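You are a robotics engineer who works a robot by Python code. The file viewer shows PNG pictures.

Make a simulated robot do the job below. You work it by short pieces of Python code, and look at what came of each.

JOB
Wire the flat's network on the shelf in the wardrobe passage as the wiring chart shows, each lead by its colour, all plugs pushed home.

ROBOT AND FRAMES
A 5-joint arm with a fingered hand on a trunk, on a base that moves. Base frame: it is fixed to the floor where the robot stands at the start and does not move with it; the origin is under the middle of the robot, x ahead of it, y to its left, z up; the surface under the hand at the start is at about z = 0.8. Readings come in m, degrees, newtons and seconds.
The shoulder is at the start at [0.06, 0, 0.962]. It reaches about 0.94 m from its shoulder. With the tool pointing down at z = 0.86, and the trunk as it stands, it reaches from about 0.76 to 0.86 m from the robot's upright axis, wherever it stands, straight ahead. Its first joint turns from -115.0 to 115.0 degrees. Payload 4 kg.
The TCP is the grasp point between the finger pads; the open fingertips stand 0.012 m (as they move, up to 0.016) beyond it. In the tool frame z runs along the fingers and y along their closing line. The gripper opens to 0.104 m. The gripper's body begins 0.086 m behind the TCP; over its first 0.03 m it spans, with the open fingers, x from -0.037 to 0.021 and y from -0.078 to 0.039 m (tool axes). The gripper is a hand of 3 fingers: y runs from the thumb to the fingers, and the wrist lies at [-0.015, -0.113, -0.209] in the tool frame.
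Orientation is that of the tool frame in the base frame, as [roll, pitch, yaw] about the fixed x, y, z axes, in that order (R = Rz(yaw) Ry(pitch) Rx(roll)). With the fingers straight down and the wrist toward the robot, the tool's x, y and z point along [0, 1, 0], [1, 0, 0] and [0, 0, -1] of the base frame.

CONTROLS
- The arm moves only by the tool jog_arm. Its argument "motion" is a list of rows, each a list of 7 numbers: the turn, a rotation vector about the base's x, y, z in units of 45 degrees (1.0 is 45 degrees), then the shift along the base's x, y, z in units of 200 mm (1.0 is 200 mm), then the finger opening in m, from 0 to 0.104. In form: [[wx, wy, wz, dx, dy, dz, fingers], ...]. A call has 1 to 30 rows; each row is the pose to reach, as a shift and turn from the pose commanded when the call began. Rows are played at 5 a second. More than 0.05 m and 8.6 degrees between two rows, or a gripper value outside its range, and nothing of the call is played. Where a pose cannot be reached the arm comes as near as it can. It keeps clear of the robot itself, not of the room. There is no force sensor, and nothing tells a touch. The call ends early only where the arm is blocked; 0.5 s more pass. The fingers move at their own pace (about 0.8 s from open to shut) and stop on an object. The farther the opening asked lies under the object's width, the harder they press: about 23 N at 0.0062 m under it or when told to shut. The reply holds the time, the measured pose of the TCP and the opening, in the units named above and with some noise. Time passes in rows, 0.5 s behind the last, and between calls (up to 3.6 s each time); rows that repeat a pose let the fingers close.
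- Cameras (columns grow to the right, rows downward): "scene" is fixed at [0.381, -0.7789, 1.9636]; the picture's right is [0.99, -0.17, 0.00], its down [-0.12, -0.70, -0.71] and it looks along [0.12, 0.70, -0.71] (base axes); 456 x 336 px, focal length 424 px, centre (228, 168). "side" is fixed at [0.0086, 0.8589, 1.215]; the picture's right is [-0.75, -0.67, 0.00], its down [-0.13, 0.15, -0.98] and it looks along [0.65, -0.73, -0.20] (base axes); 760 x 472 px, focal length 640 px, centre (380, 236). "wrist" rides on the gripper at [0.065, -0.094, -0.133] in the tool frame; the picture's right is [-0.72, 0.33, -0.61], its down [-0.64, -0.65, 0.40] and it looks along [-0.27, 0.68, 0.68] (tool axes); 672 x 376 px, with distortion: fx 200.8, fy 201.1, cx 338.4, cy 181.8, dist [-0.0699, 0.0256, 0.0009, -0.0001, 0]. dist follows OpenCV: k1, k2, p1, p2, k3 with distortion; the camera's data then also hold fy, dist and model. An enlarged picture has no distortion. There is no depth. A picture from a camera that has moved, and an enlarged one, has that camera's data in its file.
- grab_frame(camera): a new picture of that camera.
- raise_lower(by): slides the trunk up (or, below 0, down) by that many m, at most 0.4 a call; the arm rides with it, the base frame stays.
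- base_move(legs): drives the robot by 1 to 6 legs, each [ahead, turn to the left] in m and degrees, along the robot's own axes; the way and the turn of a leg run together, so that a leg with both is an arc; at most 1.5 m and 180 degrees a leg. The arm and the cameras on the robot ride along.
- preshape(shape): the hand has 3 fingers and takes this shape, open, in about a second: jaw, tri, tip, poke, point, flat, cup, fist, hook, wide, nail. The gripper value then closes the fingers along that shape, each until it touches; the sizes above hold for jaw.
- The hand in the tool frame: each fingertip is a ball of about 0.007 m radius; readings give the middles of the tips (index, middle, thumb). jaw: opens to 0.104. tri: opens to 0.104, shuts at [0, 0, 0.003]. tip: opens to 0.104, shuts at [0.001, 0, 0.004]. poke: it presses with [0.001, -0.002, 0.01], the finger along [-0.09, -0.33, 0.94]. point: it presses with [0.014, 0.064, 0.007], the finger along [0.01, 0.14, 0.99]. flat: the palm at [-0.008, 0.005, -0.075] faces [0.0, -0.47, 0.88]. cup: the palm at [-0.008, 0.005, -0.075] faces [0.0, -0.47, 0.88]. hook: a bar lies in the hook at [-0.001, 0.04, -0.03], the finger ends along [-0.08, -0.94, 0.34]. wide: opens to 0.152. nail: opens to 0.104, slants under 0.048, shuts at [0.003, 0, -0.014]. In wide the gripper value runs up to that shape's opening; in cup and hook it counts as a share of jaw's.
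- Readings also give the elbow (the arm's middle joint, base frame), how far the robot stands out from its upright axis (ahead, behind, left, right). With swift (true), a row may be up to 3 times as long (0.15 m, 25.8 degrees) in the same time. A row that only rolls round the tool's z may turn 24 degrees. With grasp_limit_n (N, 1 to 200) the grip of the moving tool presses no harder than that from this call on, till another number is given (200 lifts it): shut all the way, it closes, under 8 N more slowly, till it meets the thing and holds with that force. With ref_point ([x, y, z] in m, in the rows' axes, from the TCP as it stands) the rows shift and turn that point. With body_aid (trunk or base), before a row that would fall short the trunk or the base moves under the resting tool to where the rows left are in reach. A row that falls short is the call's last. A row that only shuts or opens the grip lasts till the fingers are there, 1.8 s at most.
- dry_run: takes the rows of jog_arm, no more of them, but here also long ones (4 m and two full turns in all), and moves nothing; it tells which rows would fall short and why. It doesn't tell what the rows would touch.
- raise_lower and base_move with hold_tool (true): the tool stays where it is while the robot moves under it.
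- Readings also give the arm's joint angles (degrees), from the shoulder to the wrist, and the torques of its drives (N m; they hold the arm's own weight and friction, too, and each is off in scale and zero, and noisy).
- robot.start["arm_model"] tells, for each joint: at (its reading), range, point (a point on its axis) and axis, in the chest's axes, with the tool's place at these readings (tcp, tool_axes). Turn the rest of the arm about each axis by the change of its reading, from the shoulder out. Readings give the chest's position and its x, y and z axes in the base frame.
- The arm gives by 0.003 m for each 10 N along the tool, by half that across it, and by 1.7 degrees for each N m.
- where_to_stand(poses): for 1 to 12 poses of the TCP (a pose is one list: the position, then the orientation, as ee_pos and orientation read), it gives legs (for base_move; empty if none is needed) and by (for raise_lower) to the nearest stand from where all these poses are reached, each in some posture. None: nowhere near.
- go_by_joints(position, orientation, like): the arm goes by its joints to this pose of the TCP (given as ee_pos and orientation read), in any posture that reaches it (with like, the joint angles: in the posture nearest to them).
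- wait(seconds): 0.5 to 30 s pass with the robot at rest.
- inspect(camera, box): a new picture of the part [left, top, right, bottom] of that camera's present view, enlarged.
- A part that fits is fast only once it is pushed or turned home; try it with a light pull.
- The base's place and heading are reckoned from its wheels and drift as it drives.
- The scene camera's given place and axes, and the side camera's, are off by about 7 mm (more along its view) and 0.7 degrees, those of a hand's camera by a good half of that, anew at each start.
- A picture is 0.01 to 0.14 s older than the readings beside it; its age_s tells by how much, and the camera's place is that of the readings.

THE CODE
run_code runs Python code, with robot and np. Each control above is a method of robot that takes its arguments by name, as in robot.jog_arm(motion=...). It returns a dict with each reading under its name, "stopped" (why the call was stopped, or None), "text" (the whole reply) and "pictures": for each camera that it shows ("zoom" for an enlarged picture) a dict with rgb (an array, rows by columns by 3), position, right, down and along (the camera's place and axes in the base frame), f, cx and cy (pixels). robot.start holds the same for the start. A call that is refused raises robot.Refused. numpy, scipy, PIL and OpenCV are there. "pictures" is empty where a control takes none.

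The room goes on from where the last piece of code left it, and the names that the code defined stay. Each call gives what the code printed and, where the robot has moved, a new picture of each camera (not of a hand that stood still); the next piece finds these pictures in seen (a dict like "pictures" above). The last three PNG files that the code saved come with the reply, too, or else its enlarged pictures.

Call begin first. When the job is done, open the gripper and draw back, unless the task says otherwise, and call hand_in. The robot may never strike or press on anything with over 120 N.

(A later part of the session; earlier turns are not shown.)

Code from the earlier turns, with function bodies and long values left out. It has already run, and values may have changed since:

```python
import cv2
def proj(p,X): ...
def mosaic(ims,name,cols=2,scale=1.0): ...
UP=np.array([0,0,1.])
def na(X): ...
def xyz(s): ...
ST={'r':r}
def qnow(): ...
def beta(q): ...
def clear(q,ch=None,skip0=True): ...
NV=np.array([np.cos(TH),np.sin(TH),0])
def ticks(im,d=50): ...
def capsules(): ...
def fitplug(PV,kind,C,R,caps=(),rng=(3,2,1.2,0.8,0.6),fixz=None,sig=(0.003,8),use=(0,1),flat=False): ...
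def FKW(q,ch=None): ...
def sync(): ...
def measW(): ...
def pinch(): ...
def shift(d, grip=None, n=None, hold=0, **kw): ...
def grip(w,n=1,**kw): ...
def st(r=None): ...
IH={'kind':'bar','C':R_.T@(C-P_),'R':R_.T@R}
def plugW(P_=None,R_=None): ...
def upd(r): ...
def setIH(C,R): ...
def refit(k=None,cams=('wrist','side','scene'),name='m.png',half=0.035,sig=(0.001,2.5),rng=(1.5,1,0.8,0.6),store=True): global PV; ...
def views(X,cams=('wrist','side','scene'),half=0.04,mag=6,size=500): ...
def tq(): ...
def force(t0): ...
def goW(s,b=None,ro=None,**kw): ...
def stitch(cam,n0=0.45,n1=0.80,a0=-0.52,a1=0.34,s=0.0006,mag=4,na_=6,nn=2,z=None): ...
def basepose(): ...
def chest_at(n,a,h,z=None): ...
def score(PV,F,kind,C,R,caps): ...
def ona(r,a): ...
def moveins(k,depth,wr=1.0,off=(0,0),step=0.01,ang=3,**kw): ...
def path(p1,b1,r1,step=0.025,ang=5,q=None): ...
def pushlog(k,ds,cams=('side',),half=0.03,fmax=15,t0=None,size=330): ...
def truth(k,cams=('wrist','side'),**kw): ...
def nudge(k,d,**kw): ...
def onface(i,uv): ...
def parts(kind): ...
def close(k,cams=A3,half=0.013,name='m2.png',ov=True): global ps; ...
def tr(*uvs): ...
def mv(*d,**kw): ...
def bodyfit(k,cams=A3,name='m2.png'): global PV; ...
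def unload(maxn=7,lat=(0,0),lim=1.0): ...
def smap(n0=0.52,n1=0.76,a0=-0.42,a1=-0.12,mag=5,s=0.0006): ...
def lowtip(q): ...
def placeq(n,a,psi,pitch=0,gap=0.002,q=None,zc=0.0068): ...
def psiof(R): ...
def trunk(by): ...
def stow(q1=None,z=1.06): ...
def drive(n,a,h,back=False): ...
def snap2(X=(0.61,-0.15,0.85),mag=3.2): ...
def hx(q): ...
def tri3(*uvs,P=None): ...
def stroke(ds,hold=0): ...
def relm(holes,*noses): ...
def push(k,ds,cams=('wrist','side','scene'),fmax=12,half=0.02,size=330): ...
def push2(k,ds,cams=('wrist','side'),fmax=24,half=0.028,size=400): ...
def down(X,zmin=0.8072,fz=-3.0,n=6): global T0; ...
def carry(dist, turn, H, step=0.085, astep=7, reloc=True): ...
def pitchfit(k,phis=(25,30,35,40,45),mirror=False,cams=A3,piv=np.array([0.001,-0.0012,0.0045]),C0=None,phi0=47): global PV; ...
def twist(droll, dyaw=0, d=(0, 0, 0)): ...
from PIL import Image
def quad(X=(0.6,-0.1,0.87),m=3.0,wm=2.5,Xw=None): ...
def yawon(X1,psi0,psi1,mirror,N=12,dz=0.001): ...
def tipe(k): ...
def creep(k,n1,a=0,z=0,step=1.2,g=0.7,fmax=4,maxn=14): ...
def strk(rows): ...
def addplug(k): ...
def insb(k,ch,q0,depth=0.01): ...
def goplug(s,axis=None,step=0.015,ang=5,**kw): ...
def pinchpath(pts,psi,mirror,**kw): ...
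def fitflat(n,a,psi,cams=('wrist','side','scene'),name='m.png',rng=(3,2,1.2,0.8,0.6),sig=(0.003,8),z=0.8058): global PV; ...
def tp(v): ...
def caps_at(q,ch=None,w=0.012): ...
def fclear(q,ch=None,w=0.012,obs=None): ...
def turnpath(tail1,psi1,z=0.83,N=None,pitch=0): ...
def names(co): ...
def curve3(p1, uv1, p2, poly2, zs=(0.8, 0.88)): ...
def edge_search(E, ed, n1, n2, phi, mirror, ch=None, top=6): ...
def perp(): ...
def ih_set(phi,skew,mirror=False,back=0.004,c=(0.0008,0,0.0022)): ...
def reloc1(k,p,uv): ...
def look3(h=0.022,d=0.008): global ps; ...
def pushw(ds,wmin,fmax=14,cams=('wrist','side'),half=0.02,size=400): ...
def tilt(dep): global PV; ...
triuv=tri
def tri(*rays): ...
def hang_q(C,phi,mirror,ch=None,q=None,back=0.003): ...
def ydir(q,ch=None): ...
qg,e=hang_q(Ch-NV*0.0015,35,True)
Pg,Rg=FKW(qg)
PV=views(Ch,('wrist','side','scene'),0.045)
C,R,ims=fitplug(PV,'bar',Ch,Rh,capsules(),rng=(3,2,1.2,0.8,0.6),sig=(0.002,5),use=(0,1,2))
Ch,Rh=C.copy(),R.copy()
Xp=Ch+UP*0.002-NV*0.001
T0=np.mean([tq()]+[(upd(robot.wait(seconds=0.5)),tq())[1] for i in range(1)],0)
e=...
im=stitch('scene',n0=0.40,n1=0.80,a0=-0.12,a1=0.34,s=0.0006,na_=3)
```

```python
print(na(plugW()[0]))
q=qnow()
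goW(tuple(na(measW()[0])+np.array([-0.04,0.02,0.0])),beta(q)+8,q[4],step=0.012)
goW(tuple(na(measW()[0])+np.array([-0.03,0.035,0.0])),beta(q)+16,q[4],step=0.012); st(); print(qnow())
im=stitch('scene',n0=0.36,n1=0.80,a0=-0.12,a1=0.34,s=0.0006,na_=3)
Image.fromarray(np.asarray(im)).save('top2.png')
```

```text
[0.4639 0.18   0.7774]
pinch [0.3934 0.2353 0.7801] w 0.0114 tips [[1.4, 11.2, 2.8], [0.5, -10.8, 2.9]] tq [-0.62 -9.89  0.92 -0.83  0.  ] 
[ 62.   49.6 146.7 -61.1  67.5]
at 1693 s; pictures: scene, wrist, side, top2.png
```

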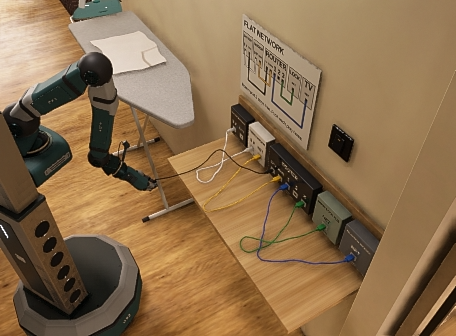

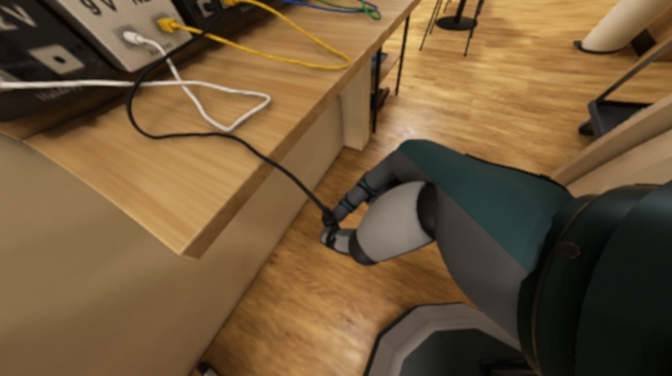

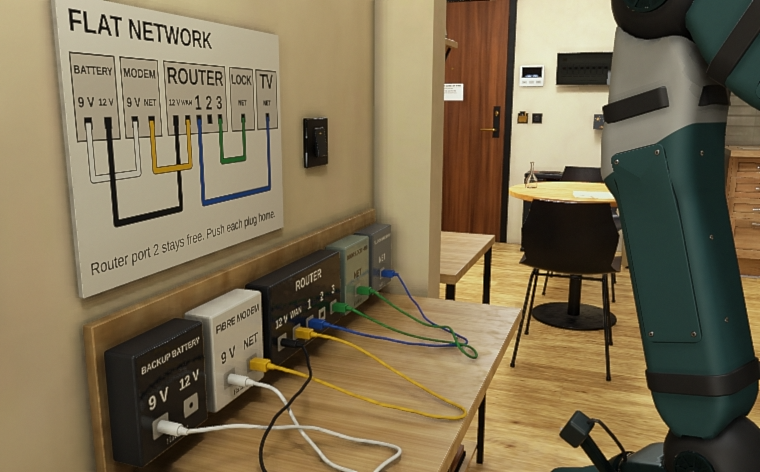

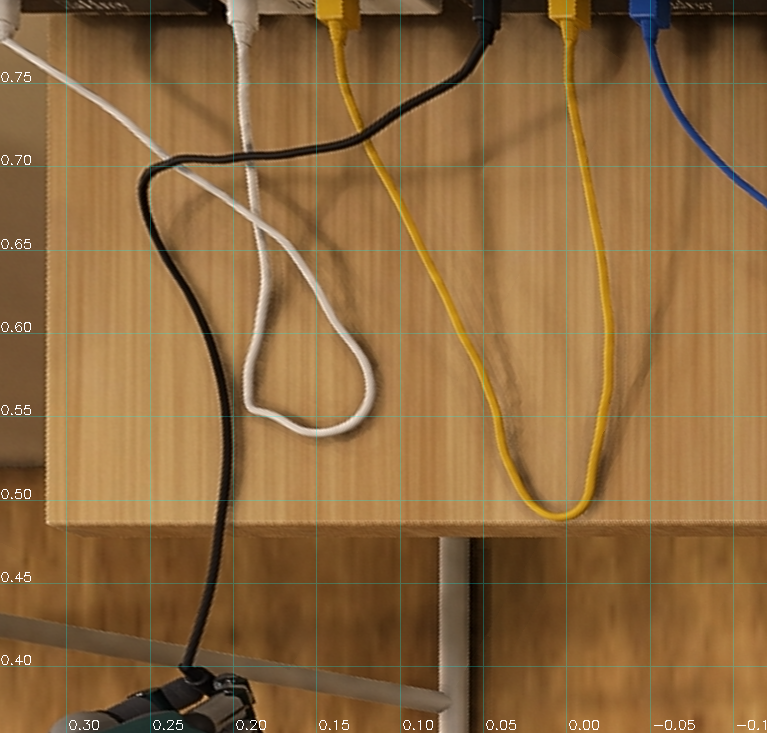

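```python
q=qnow()
goW((0.415,0.233,0.742),38,q[4],step=0.012)
goplug((0.452,0.228,0.672),-UP,step=0.012)
grip(0.007,1,grasp_limit_n=5); grip(0.016,3); grip(0.026,3)
P_,R_=measW(); shift(-R_[:,2]*0.035,n=5)
robot.wait(seconds=2); upd(robot.wait(seconds=0.5)); sync()
ps=views(xyz((0.46,0.225,0.70)),('wrist','scene'),half=0.07); mosaic([ticks(np.clip((np.asarray(p['rgb'])/255.)**0.7*255,0,255).astype(np.uint8)) for p in ps],'m.png',2)
```

```text
tip [0.4527 0.228  0.6729] q [ 58.9  75.9 127.2 -83.9  67.4] (np.float64(0.0703), 'h1', 'shelf') w 0.0115
at 1704 s; pictures: scene, wrist, side, m.png
```

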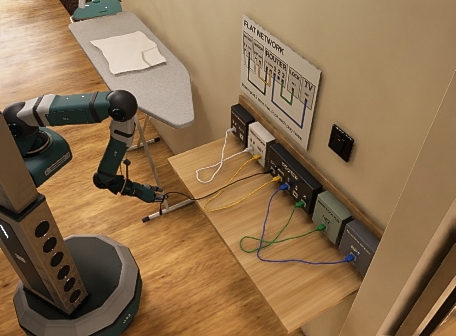

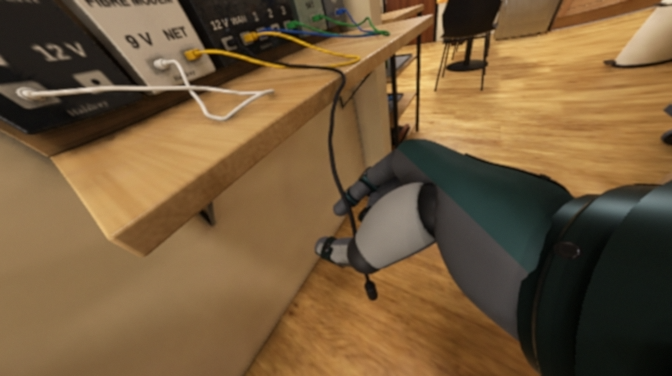

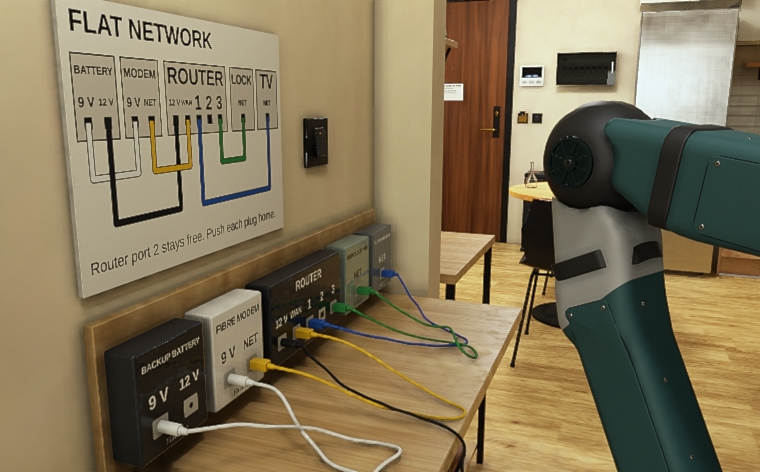

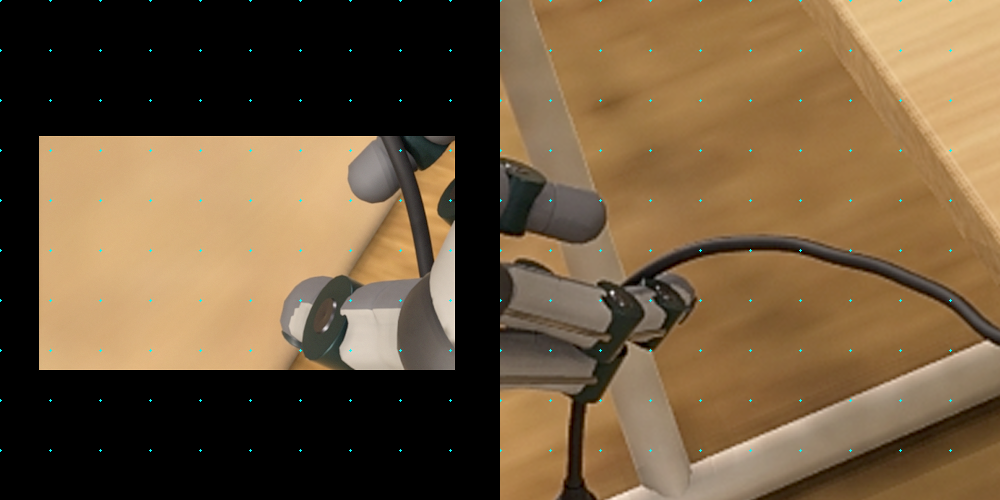

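```python
q=qnow(); print(na(measW()[0]))
goW((0.45,0.17,0.70),beta(q),q[4],step=0.012)
goW((0.475,0.10,0.69),beta(q),q[4],step=0.012)
upd(robot.wait(seconds=1)); sync(); st()
```

```text
[0.42   0.2197 0.7216]
pinch [0.4797 0.1002 0.6845] w 0.0249 tips [[0.5, 19.8, 3.9], [-0.6, -20.9, 3.7]] tq [ -0.08 -12.38  -0.66  -1.18  -0.01]
at 1712 s; pictures: scene, wrist, side
```

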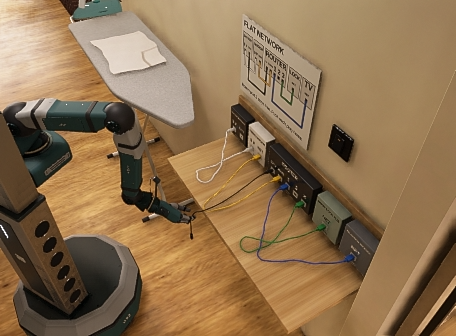

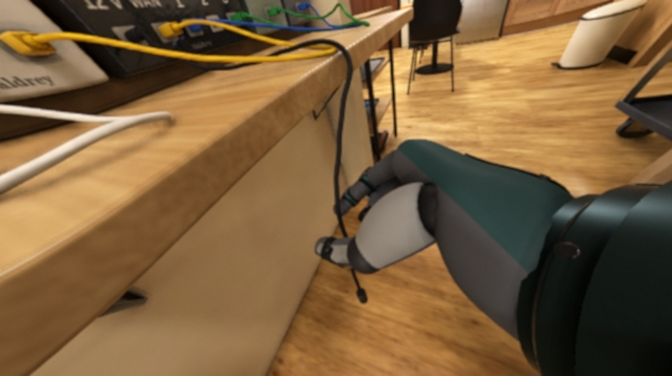

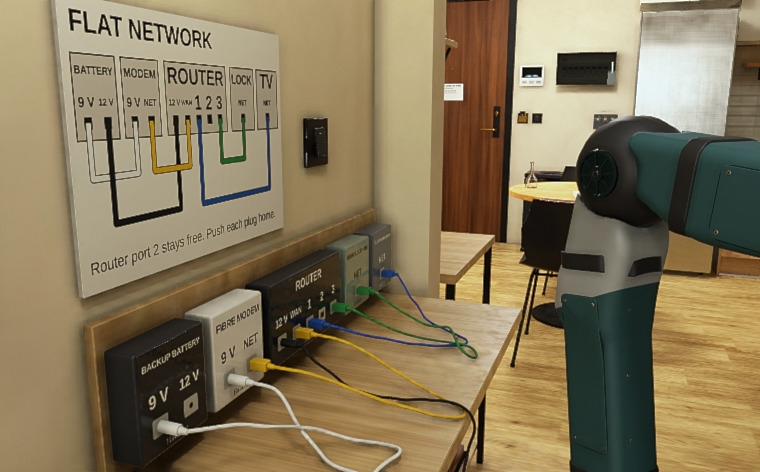

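```python
q=qnow()
goW((0.465,0.045,0.685),beta(q),q[4],step=0.012)
goW((0.445,0.025,0.68),beta(q),q[4],step=0.008)
goW((0.40,0.03,0.68),beta(q),q[4],step=0.008)
upd(robot.wait(seconds=3)); sync(); st()
```

```text
pinch [0.4032 0.0271 0.6765] w 0.0249 tips [[0.5, 19.8, 3.9], [-0.6, -20.9, 3.7]] tq [ -0.05 -12.21  -0.33  -1.07  -0.03]
at 1721 s; pictures: scene, wrist, side
```

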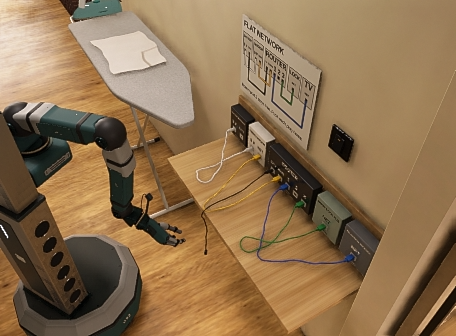

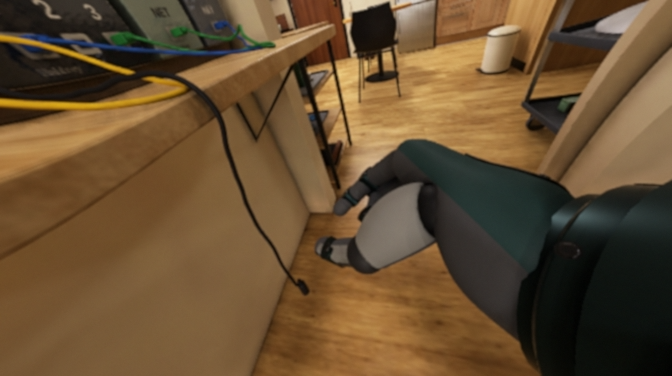

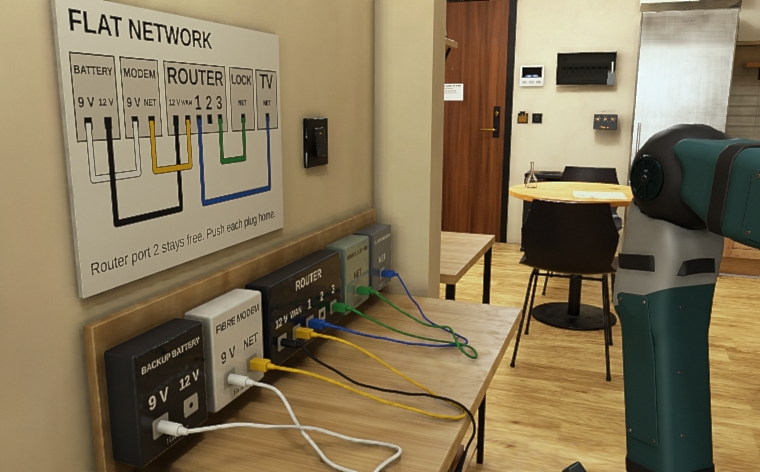

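```python
X,e=triuv([seen['wrist'],seen['scene']],[(303,287),(205.5,252)]); print(na(X),e)
Xh=X.copy(); out=[]
for i in range(3):
    ps=views(Xh,('wrist','scene'),half=0.045); out+=[ticks(np.clip((np.asarray(p['rgb'])/255.)**0.7*255,0,255).astype(np.uint8)) for p in ps]; upd(robot.wait(seconds=0.7))
sync(); mosaic(out[0::2]+out[1::2],'m.png',3)
```

```text
[0.4969 0.0266 0.5089] [2.6, 2.6]
at 1729 s; pictures: scene, wrist, side, m.png
```

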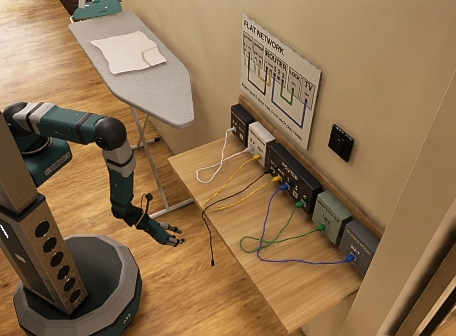

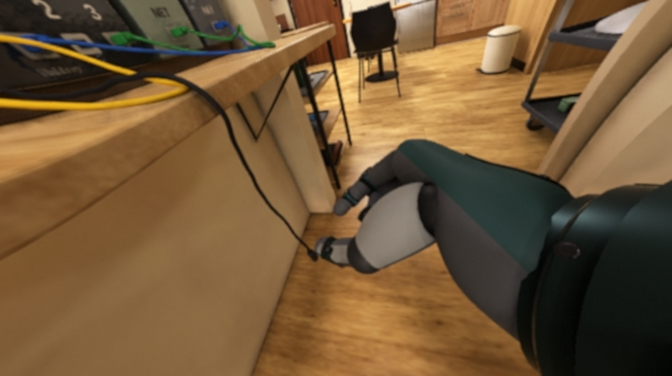

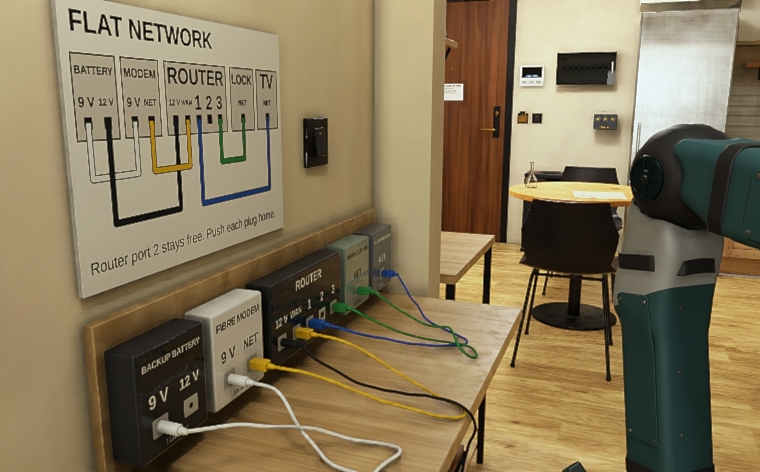

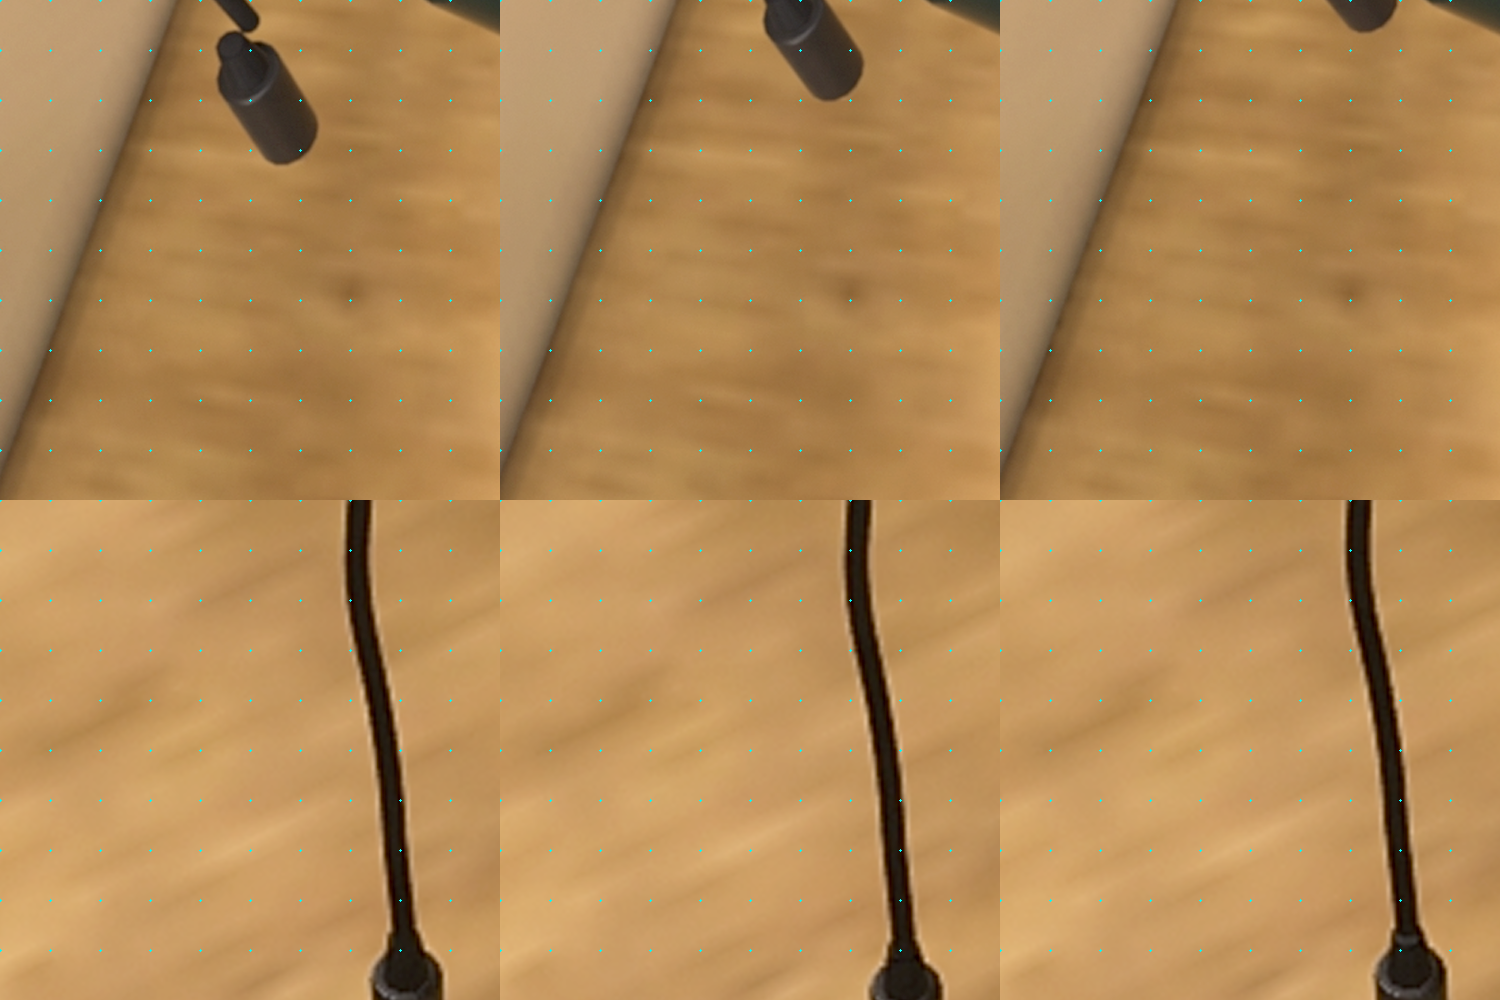

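```python
upd(robot.wait(seconds=30)); upd(robot.wait(seconds=20)); sync()
Xh=xyz((0.49,-0.01,0.51)); out=[]; PP=[]
for i in range(3):
    ps=views(Xh,('wrist','scene'),half=0.06); PP.append(ps); out+=[ticks(np.clip((np.asarray(p['rgb'])/255.)**0.7*255,0,255).astype(np.uint8)) for p in ps]; upd(robot.wait(seconds=0.5))
sync(); mosaic(out[0::2]+out[1::2],'m.png',3)
```

```text
at 1784 s; pictures: scene, wrist, side, m.png
```

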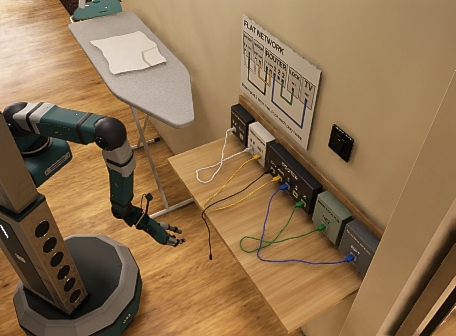

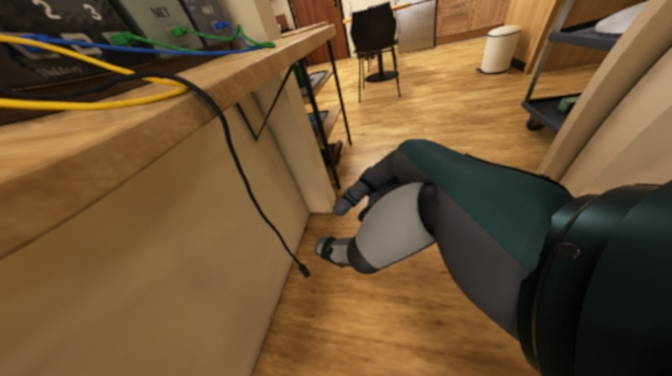

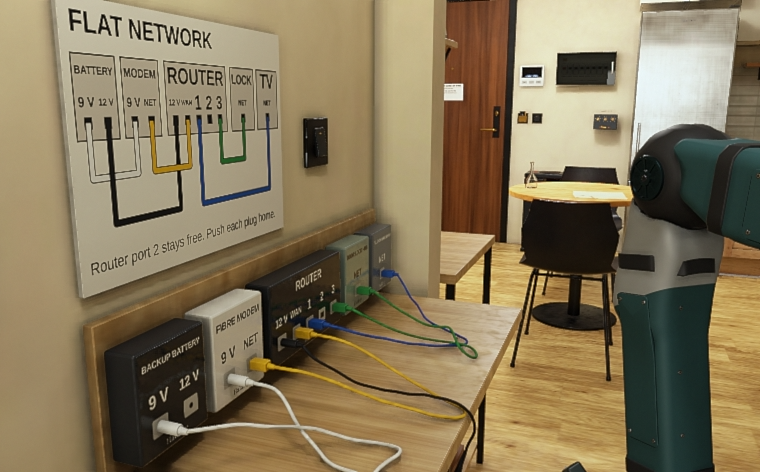

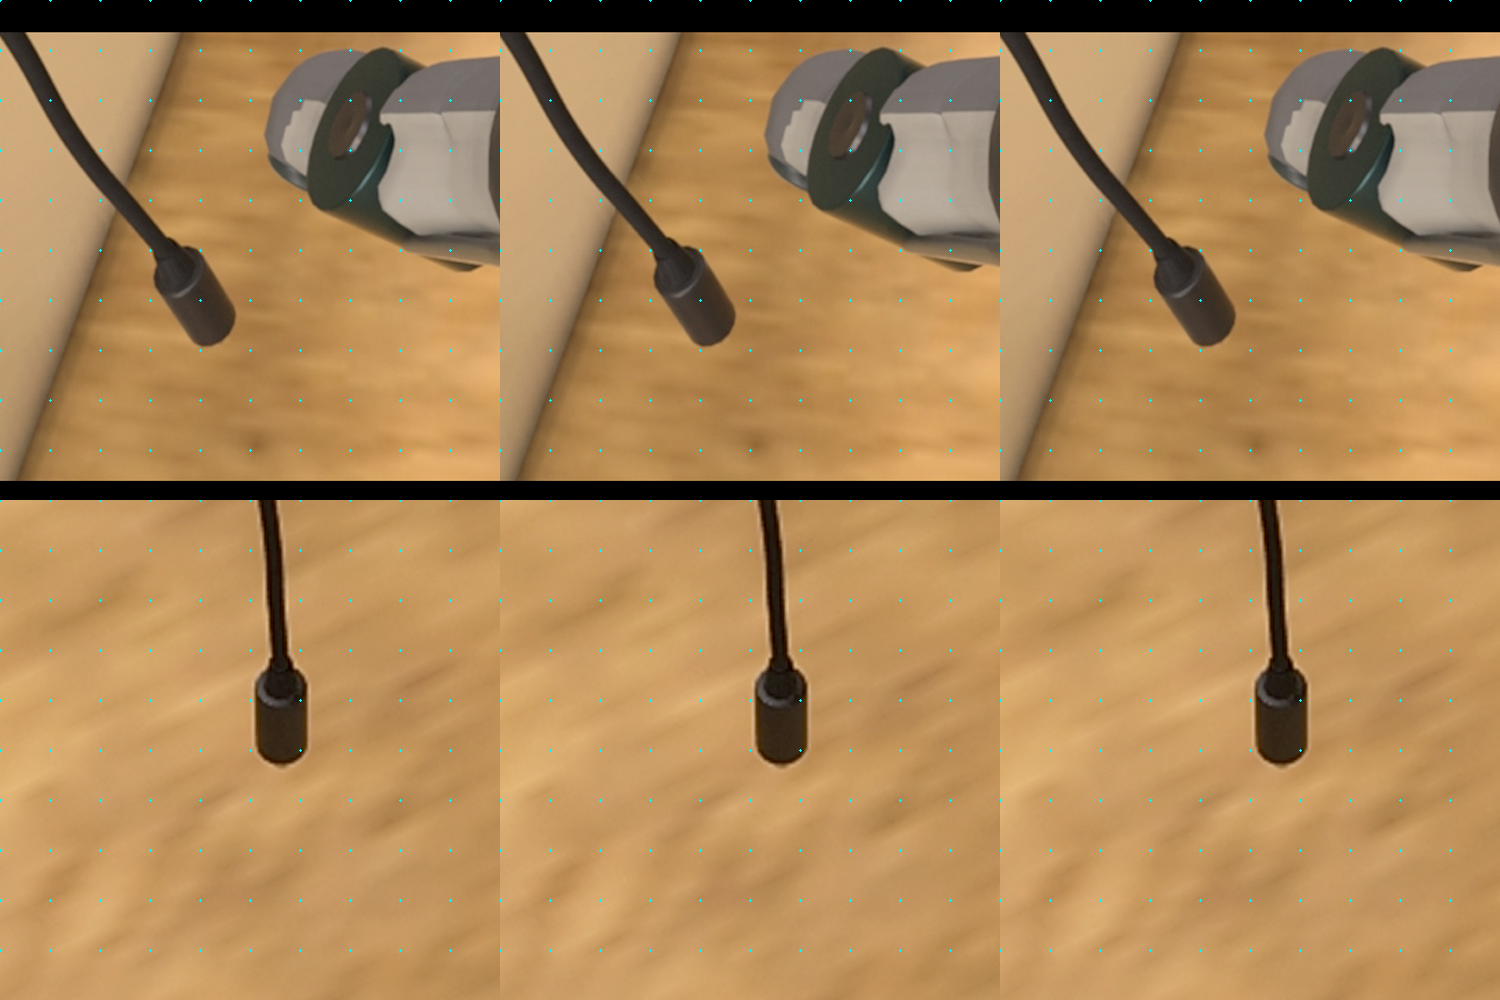

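```python
X,e=triuv(ps,[(194,297),(281,219)]); print(na(X),e)
ax=-UP; y=np.cross(ax,NV); R=np.stack([ax,y,np.cross(ax,y)],1)
PV=ps; Ch,Rh,ims=fitplug(PV,'bar',X,R,capsules(),rng=(3,2,1.2,0.8,0.6),sig=(0.003,2),use=(0,1,2)); print(na(Ch).round(4),na(Rh[:,0]).round(3)); mosaic(ims,'m.png',2)
bp=basepose()
for cz in (1.11,1.0,0.92):
    ch=chest_at(*bp,cz)
    for phi in (25,32):
        q,e=hang_q(Ch,phi,False,ch); P_,R_=FKW(q,ch); print(cz,phi,q.round(0),round(e,1),round(beta(q)),ydir(q,ch),clear(q,ch),'wrist',na(P_+R_@np.array([-0.015,-0.113,-0.209])).round(3),'cam',na(P_+R_@np.array([0.065,-0.094,-0.133])).round(3))
```

```text
[ 0.5038 -0.0009  0.5019] [0.79, 0.79]
[ 0.5035 -0.0004  0.5022] [ 0.002  0.046 -0.999]
1.11 25 [ 69. 111.  61. -61. -74.] 0.0 20 (12, -78) (np.float64(0.1092), 'fore', 'shelf') wrist [0.355 0.158 0.608] cam [0.38  0.128 0.504]
1.11 32 [ 69. 107.  64. -56. -69.] 0.0 25 (10, -80) (np.float64(0.0947), 'fore', 'shelf') wrist [0.363 0.15  0.63 ] cam [0.385 0.131 0.522]
1.0 25 [ 69.  90.  87. -67. -74.] 0.0 20 (12, -78) (np.float64(0.0955), 'fore', 'shelf') wrist [0.355 0.158 0.608] cam [0.38  0.128 0.504]
1.0 32 [ 69.  87.  89. -60. -69.] 0.0 25 (10, -80) (np.float64(0.0893), 'fore', 'shelf') wrist [0.363 0.15  0.63 ] cam [0.385 0.131 0.522]
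0.92 25 [ 69.  76. 100. -67. -74.] 0.0 20 (12, -78) (np.float64(0.0958), 'fore', 'shelf') wrist [0.355 0.158 0.608] cam [0.38  0.128 0.504]
0.92 32 [ 69.  73. 101. -59. -69.] 0.0 25 (10, -80) (np.float64(0.0904), 'fore', 'shelf') wrist [0.363 0.15  0.63 ] cam [0.385 0.131 0.522]
at 1784 s; pictures: m.png
```

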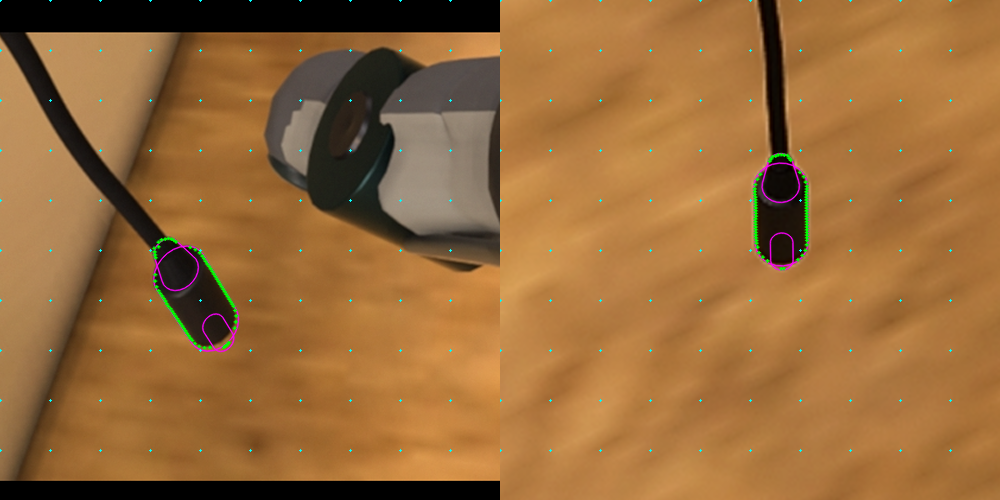

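```python
q=qnow(); goW((0.40,0.08,0.68),beta(q),q[4])
upd(robot.raise_lower(by=-0.11)); sync(); st()
qg,e=hang_q(Ch,35,False,back=0.004); print(qg.round(1),e); Pg,Rg=FKW(qg)
goW((0.43,0.09,0.57),beta(qg),qg[4],ang=7,grip=0.03)
goW(tuple(na(Pg-Rg[:,2]*0.07)),beta(qg),qg[4])
goW(tuple(na(Pg-Rg[:,2]*0.035)),beta(qg),qg[4],step=0.012); st()
def hangfit(sig=(0.003,3),half=0.04):
    global PV,Ch,Rh
    PV=views(Ch,('wrist','scene'),half)
    Ch,Rh,ims=fitplug(PV,'bar',Ch,Rh,capsules(),rng=(3,2,1.2,0.8,0.6),sig=sig,use=(0,1,2)); print('plug',na(Ch).round(4),na(Rh[:,0]).round(3))
    ft=np.array(ST['r']['fingertips'])*1000
    for p,im in zip(PV,ims):
        for i in (0,2): cv2.drawMarker(im,tuple(int(v) for v in proj(p,tp(ft[i]))),(255,0,0),cv2.MARKER_CROSS,12,1)
    mosaic([np.clip((np.asarray(p['rgb'])/255.)**0.7*255,0,255).astype(np.uint8) for p in PV]+ims,'m.png',2)
    P_,R_=measW(); print('in tool mm',((Ch-P_)@R_*1000).round(1),(Rh[:,0]@R_).round(2))
hangfit()
```

```text
pinch [0.4027 0.0827 0.5688] w 0.025 tips [[0.5, 19.8, 3.9], [-0.6, -20.9, 3.7]] tq [ -0.06 -11.34   0.26  -1.14  -0.05] 
[ 69.   85.6  88.4 -56.8 -67.2] 1.0134216069638155e-12
pinch [0.499  0.0272 0.5256] w 0.0293 tips [[0.2, 21.1, 4.0], [0.2, -22.7, 3.8]] tq [  0.34 -13.05  -2.17  -0.96  -0.03] 
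plug [0.5037 0.     0.5016] [ 0.004  0.056 -0.998]
in tool mm [ 3.8 -0.3 40.9] [0.85 0.02 0.53]
at 1794 s; pictures: scene, wrist, side, m.png
```

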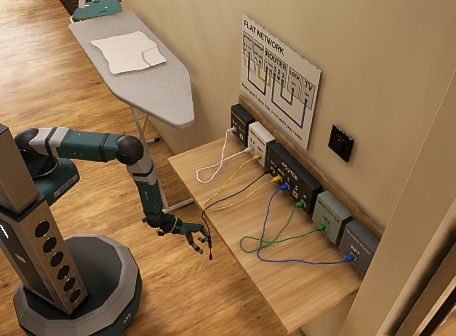

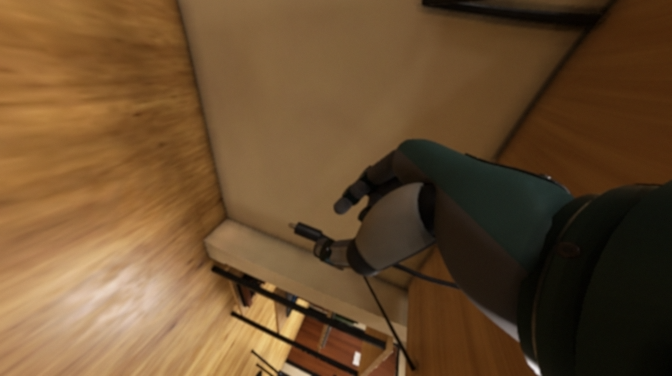

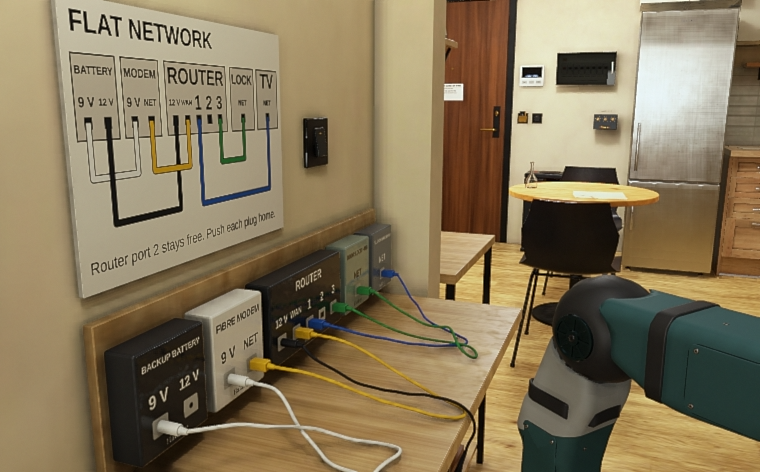

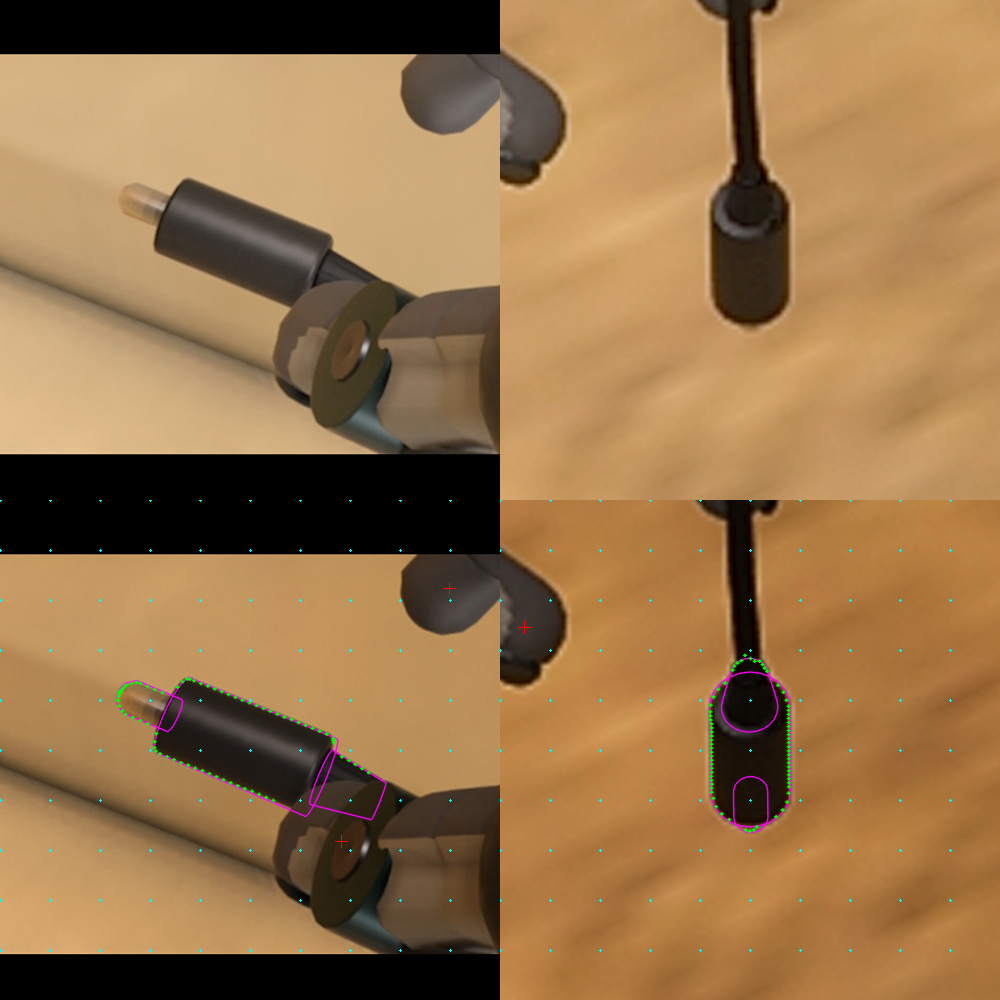

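```python
tgt=np.array([3.7,0,6.0])
for f_ in (0.6,1.0):
    P_,R_=measW(); e=Ch-tp(tgt); shift(e*f_,n=5)
st(); hangfit(sig=(0.002,3),half=0.035)
```

```text
pinch [ 0.5038 -0.0026  0.507 ] w 0.0293 tips [[0.2, 21.1, 4.0], [0.2, -22.7, 3.8]] tq [ -0.84 -13.87  -3.11  -1.11   0.02] 
plug [ 0.503  -0.0013  0.5021] [ 0.     0.046 -0.999]
in tool mm [ 4.8 -0.5  6.1] [0.85 0.01 0.53]
at 1797 s; pictures: scene, wrist, side, m.png
```

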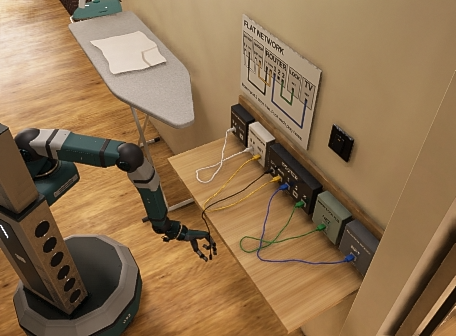

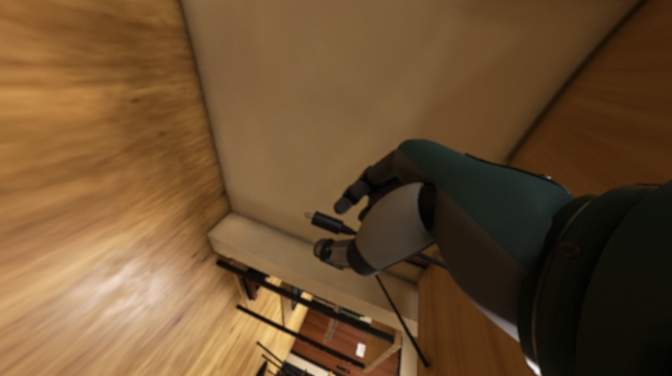

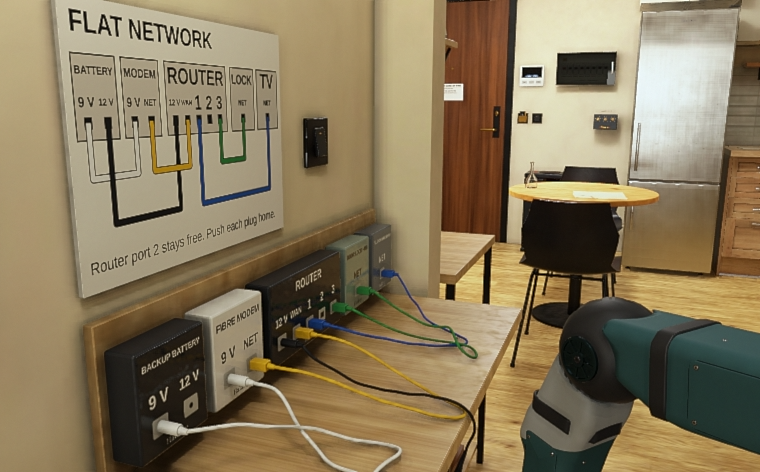

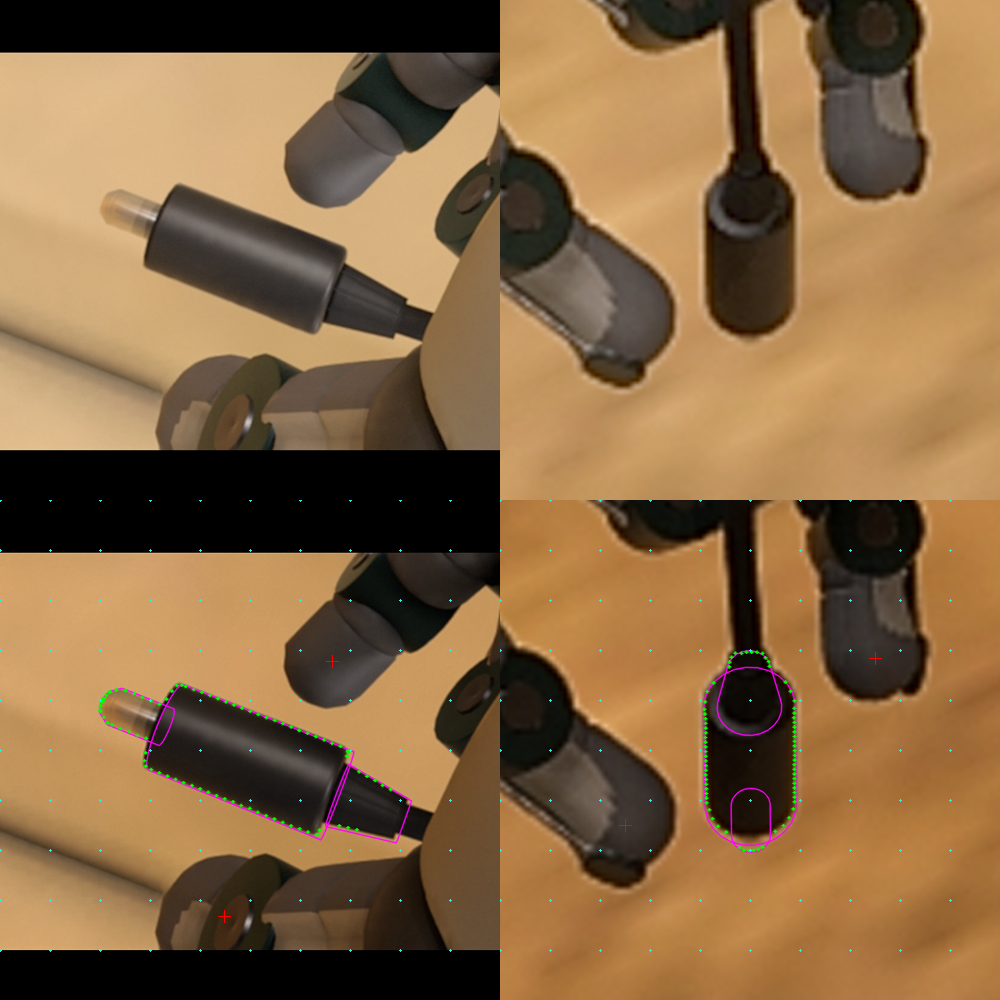

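```python
grip(0.016,4); grip(0,grasp_limit_n=5); st()
IH['kind']='bar'; setIH(Ch,Rh); refit(cams=('wrist','scene'),sig=(0.002,6),rng=(3,2,1.2,0.8,0.6)); perp()
grip(0,grasp_limit_n=13); st(); refit(cams=('wrist','scene'),sig=(0.002,6),rng=(3,2,1.2,0.8,0.6)); perp()
```

```text
pinch [ 0.5041 -0.0025  0.5069] w 0.0069 tips [[1.6, 12.1, 3.8], [0.1, -12.6, 3.0]] tq [ -0.44 -13.71  -2.9   -1.04   0.01] 
n,a,z [ 0.503  -0.0013  0.5021] psi 89.8 pitch 87.3 roll -81.3 | in hand: C [ 4.7 -0.8  6.1] phi 32.2 skew 0.7
n,a,z [0.5032 0.0001 0.5024] psi 138.9 pitch 86.7 roll -24.2 | in hand: C [ 5.3 -0.4  4.9] phi 32.3 skew -1.8
offset mm -1.1, centre ahead of tips 4.5
pinch [ 0.5041 -0.0025  0.5069] w 0.0064 tips [[1.7, 10.2, 3.8], [0.4, -10.6, 2.5]] tq [ -0.15 -14.01  -2.7   -0.99  -0.01] 
n,a,z [0.5027 0.0006 0.5025] psi 142.9 pitch 85.8 roll -28.9 | in hand: C [ 5.5 -0.8  4.4] phi 31.8 skew -2.6
offset mm -1.3, centre ahead of tips 4.5
at 1801 s; pictures: scene, wrist, side, m.png
```

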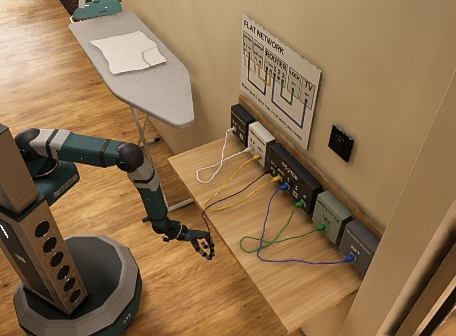

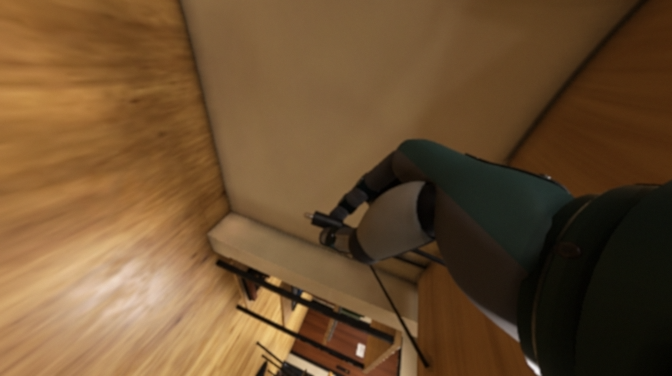

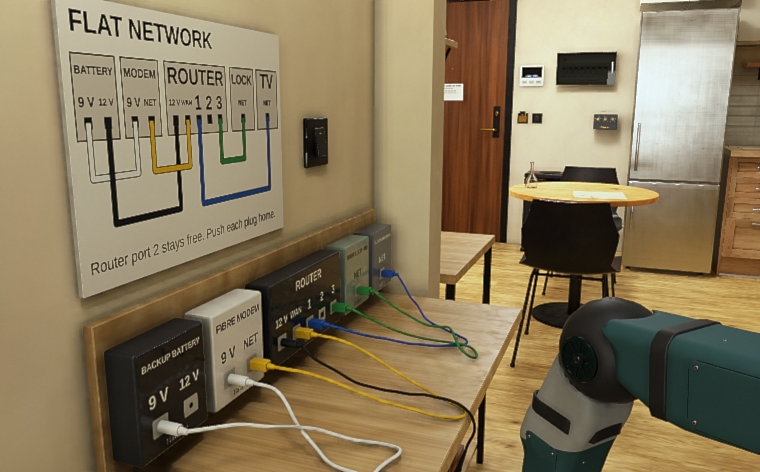

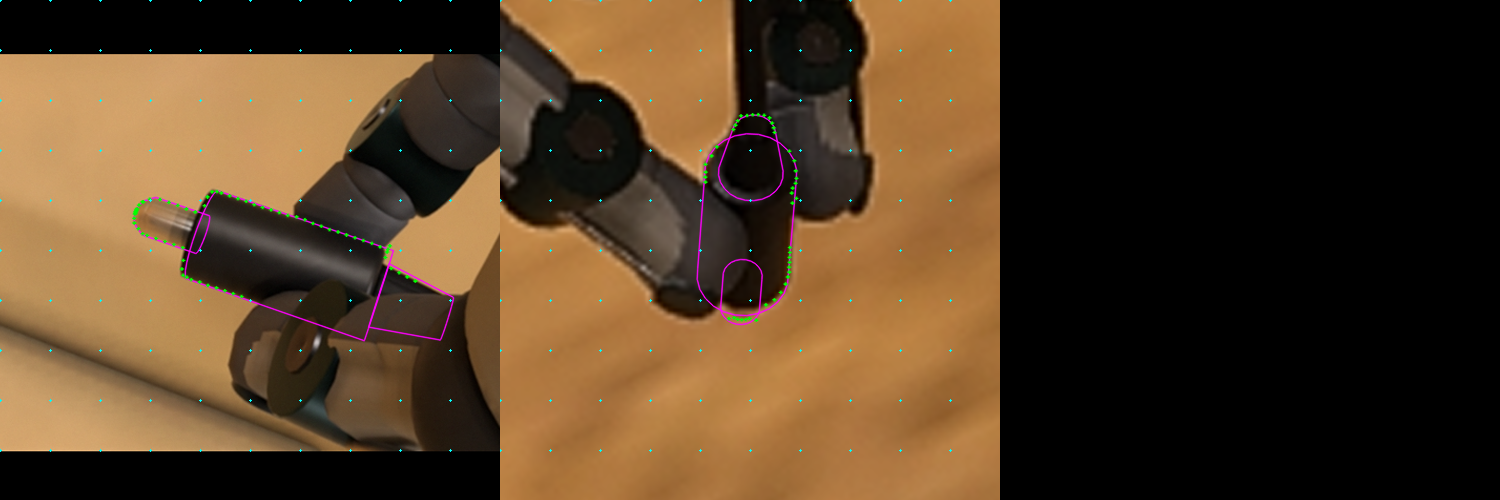

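```python
grip(0.007,1,grasp_limit_n=5); grip(0.014,3); grip(0.022,3)
upd(robot.wait(seconds=12)); sync()
hangfit(sig=(0.002,3),half=0.035)
tgt=np.array([0.8,0,3.2])+np.array([0.85,0,0.53])*4.0+np.array([-0.53,0,0.85])*2.7; print(tgt)
for i in range(2):
    e=Ch-tp(tgt); print(na(e)*1000); shift(e,n=3)
hangfit(sig=(0.002,3),half=0.035)
```

```text
plug [ 0.5029 -0.0006  0.5022] [-0.007  0.045 -0.999]
in tool mm [ 5.  -0.9  5.6] [0.85 0.01 0.53]
[2.769 0.    7.615]
[-1.3676  2.7928 -0.6623]
[ 0.213  -1.63    0.8645]
plug [0.5033 0.0002 0.5023] [-0.005  0.056 -0.998]
in tool mm [ 3.  -0.5  6.4] [0.85 0.01 0.52]
at 1819 s; pictures: scene, wrist, side, m.png
```

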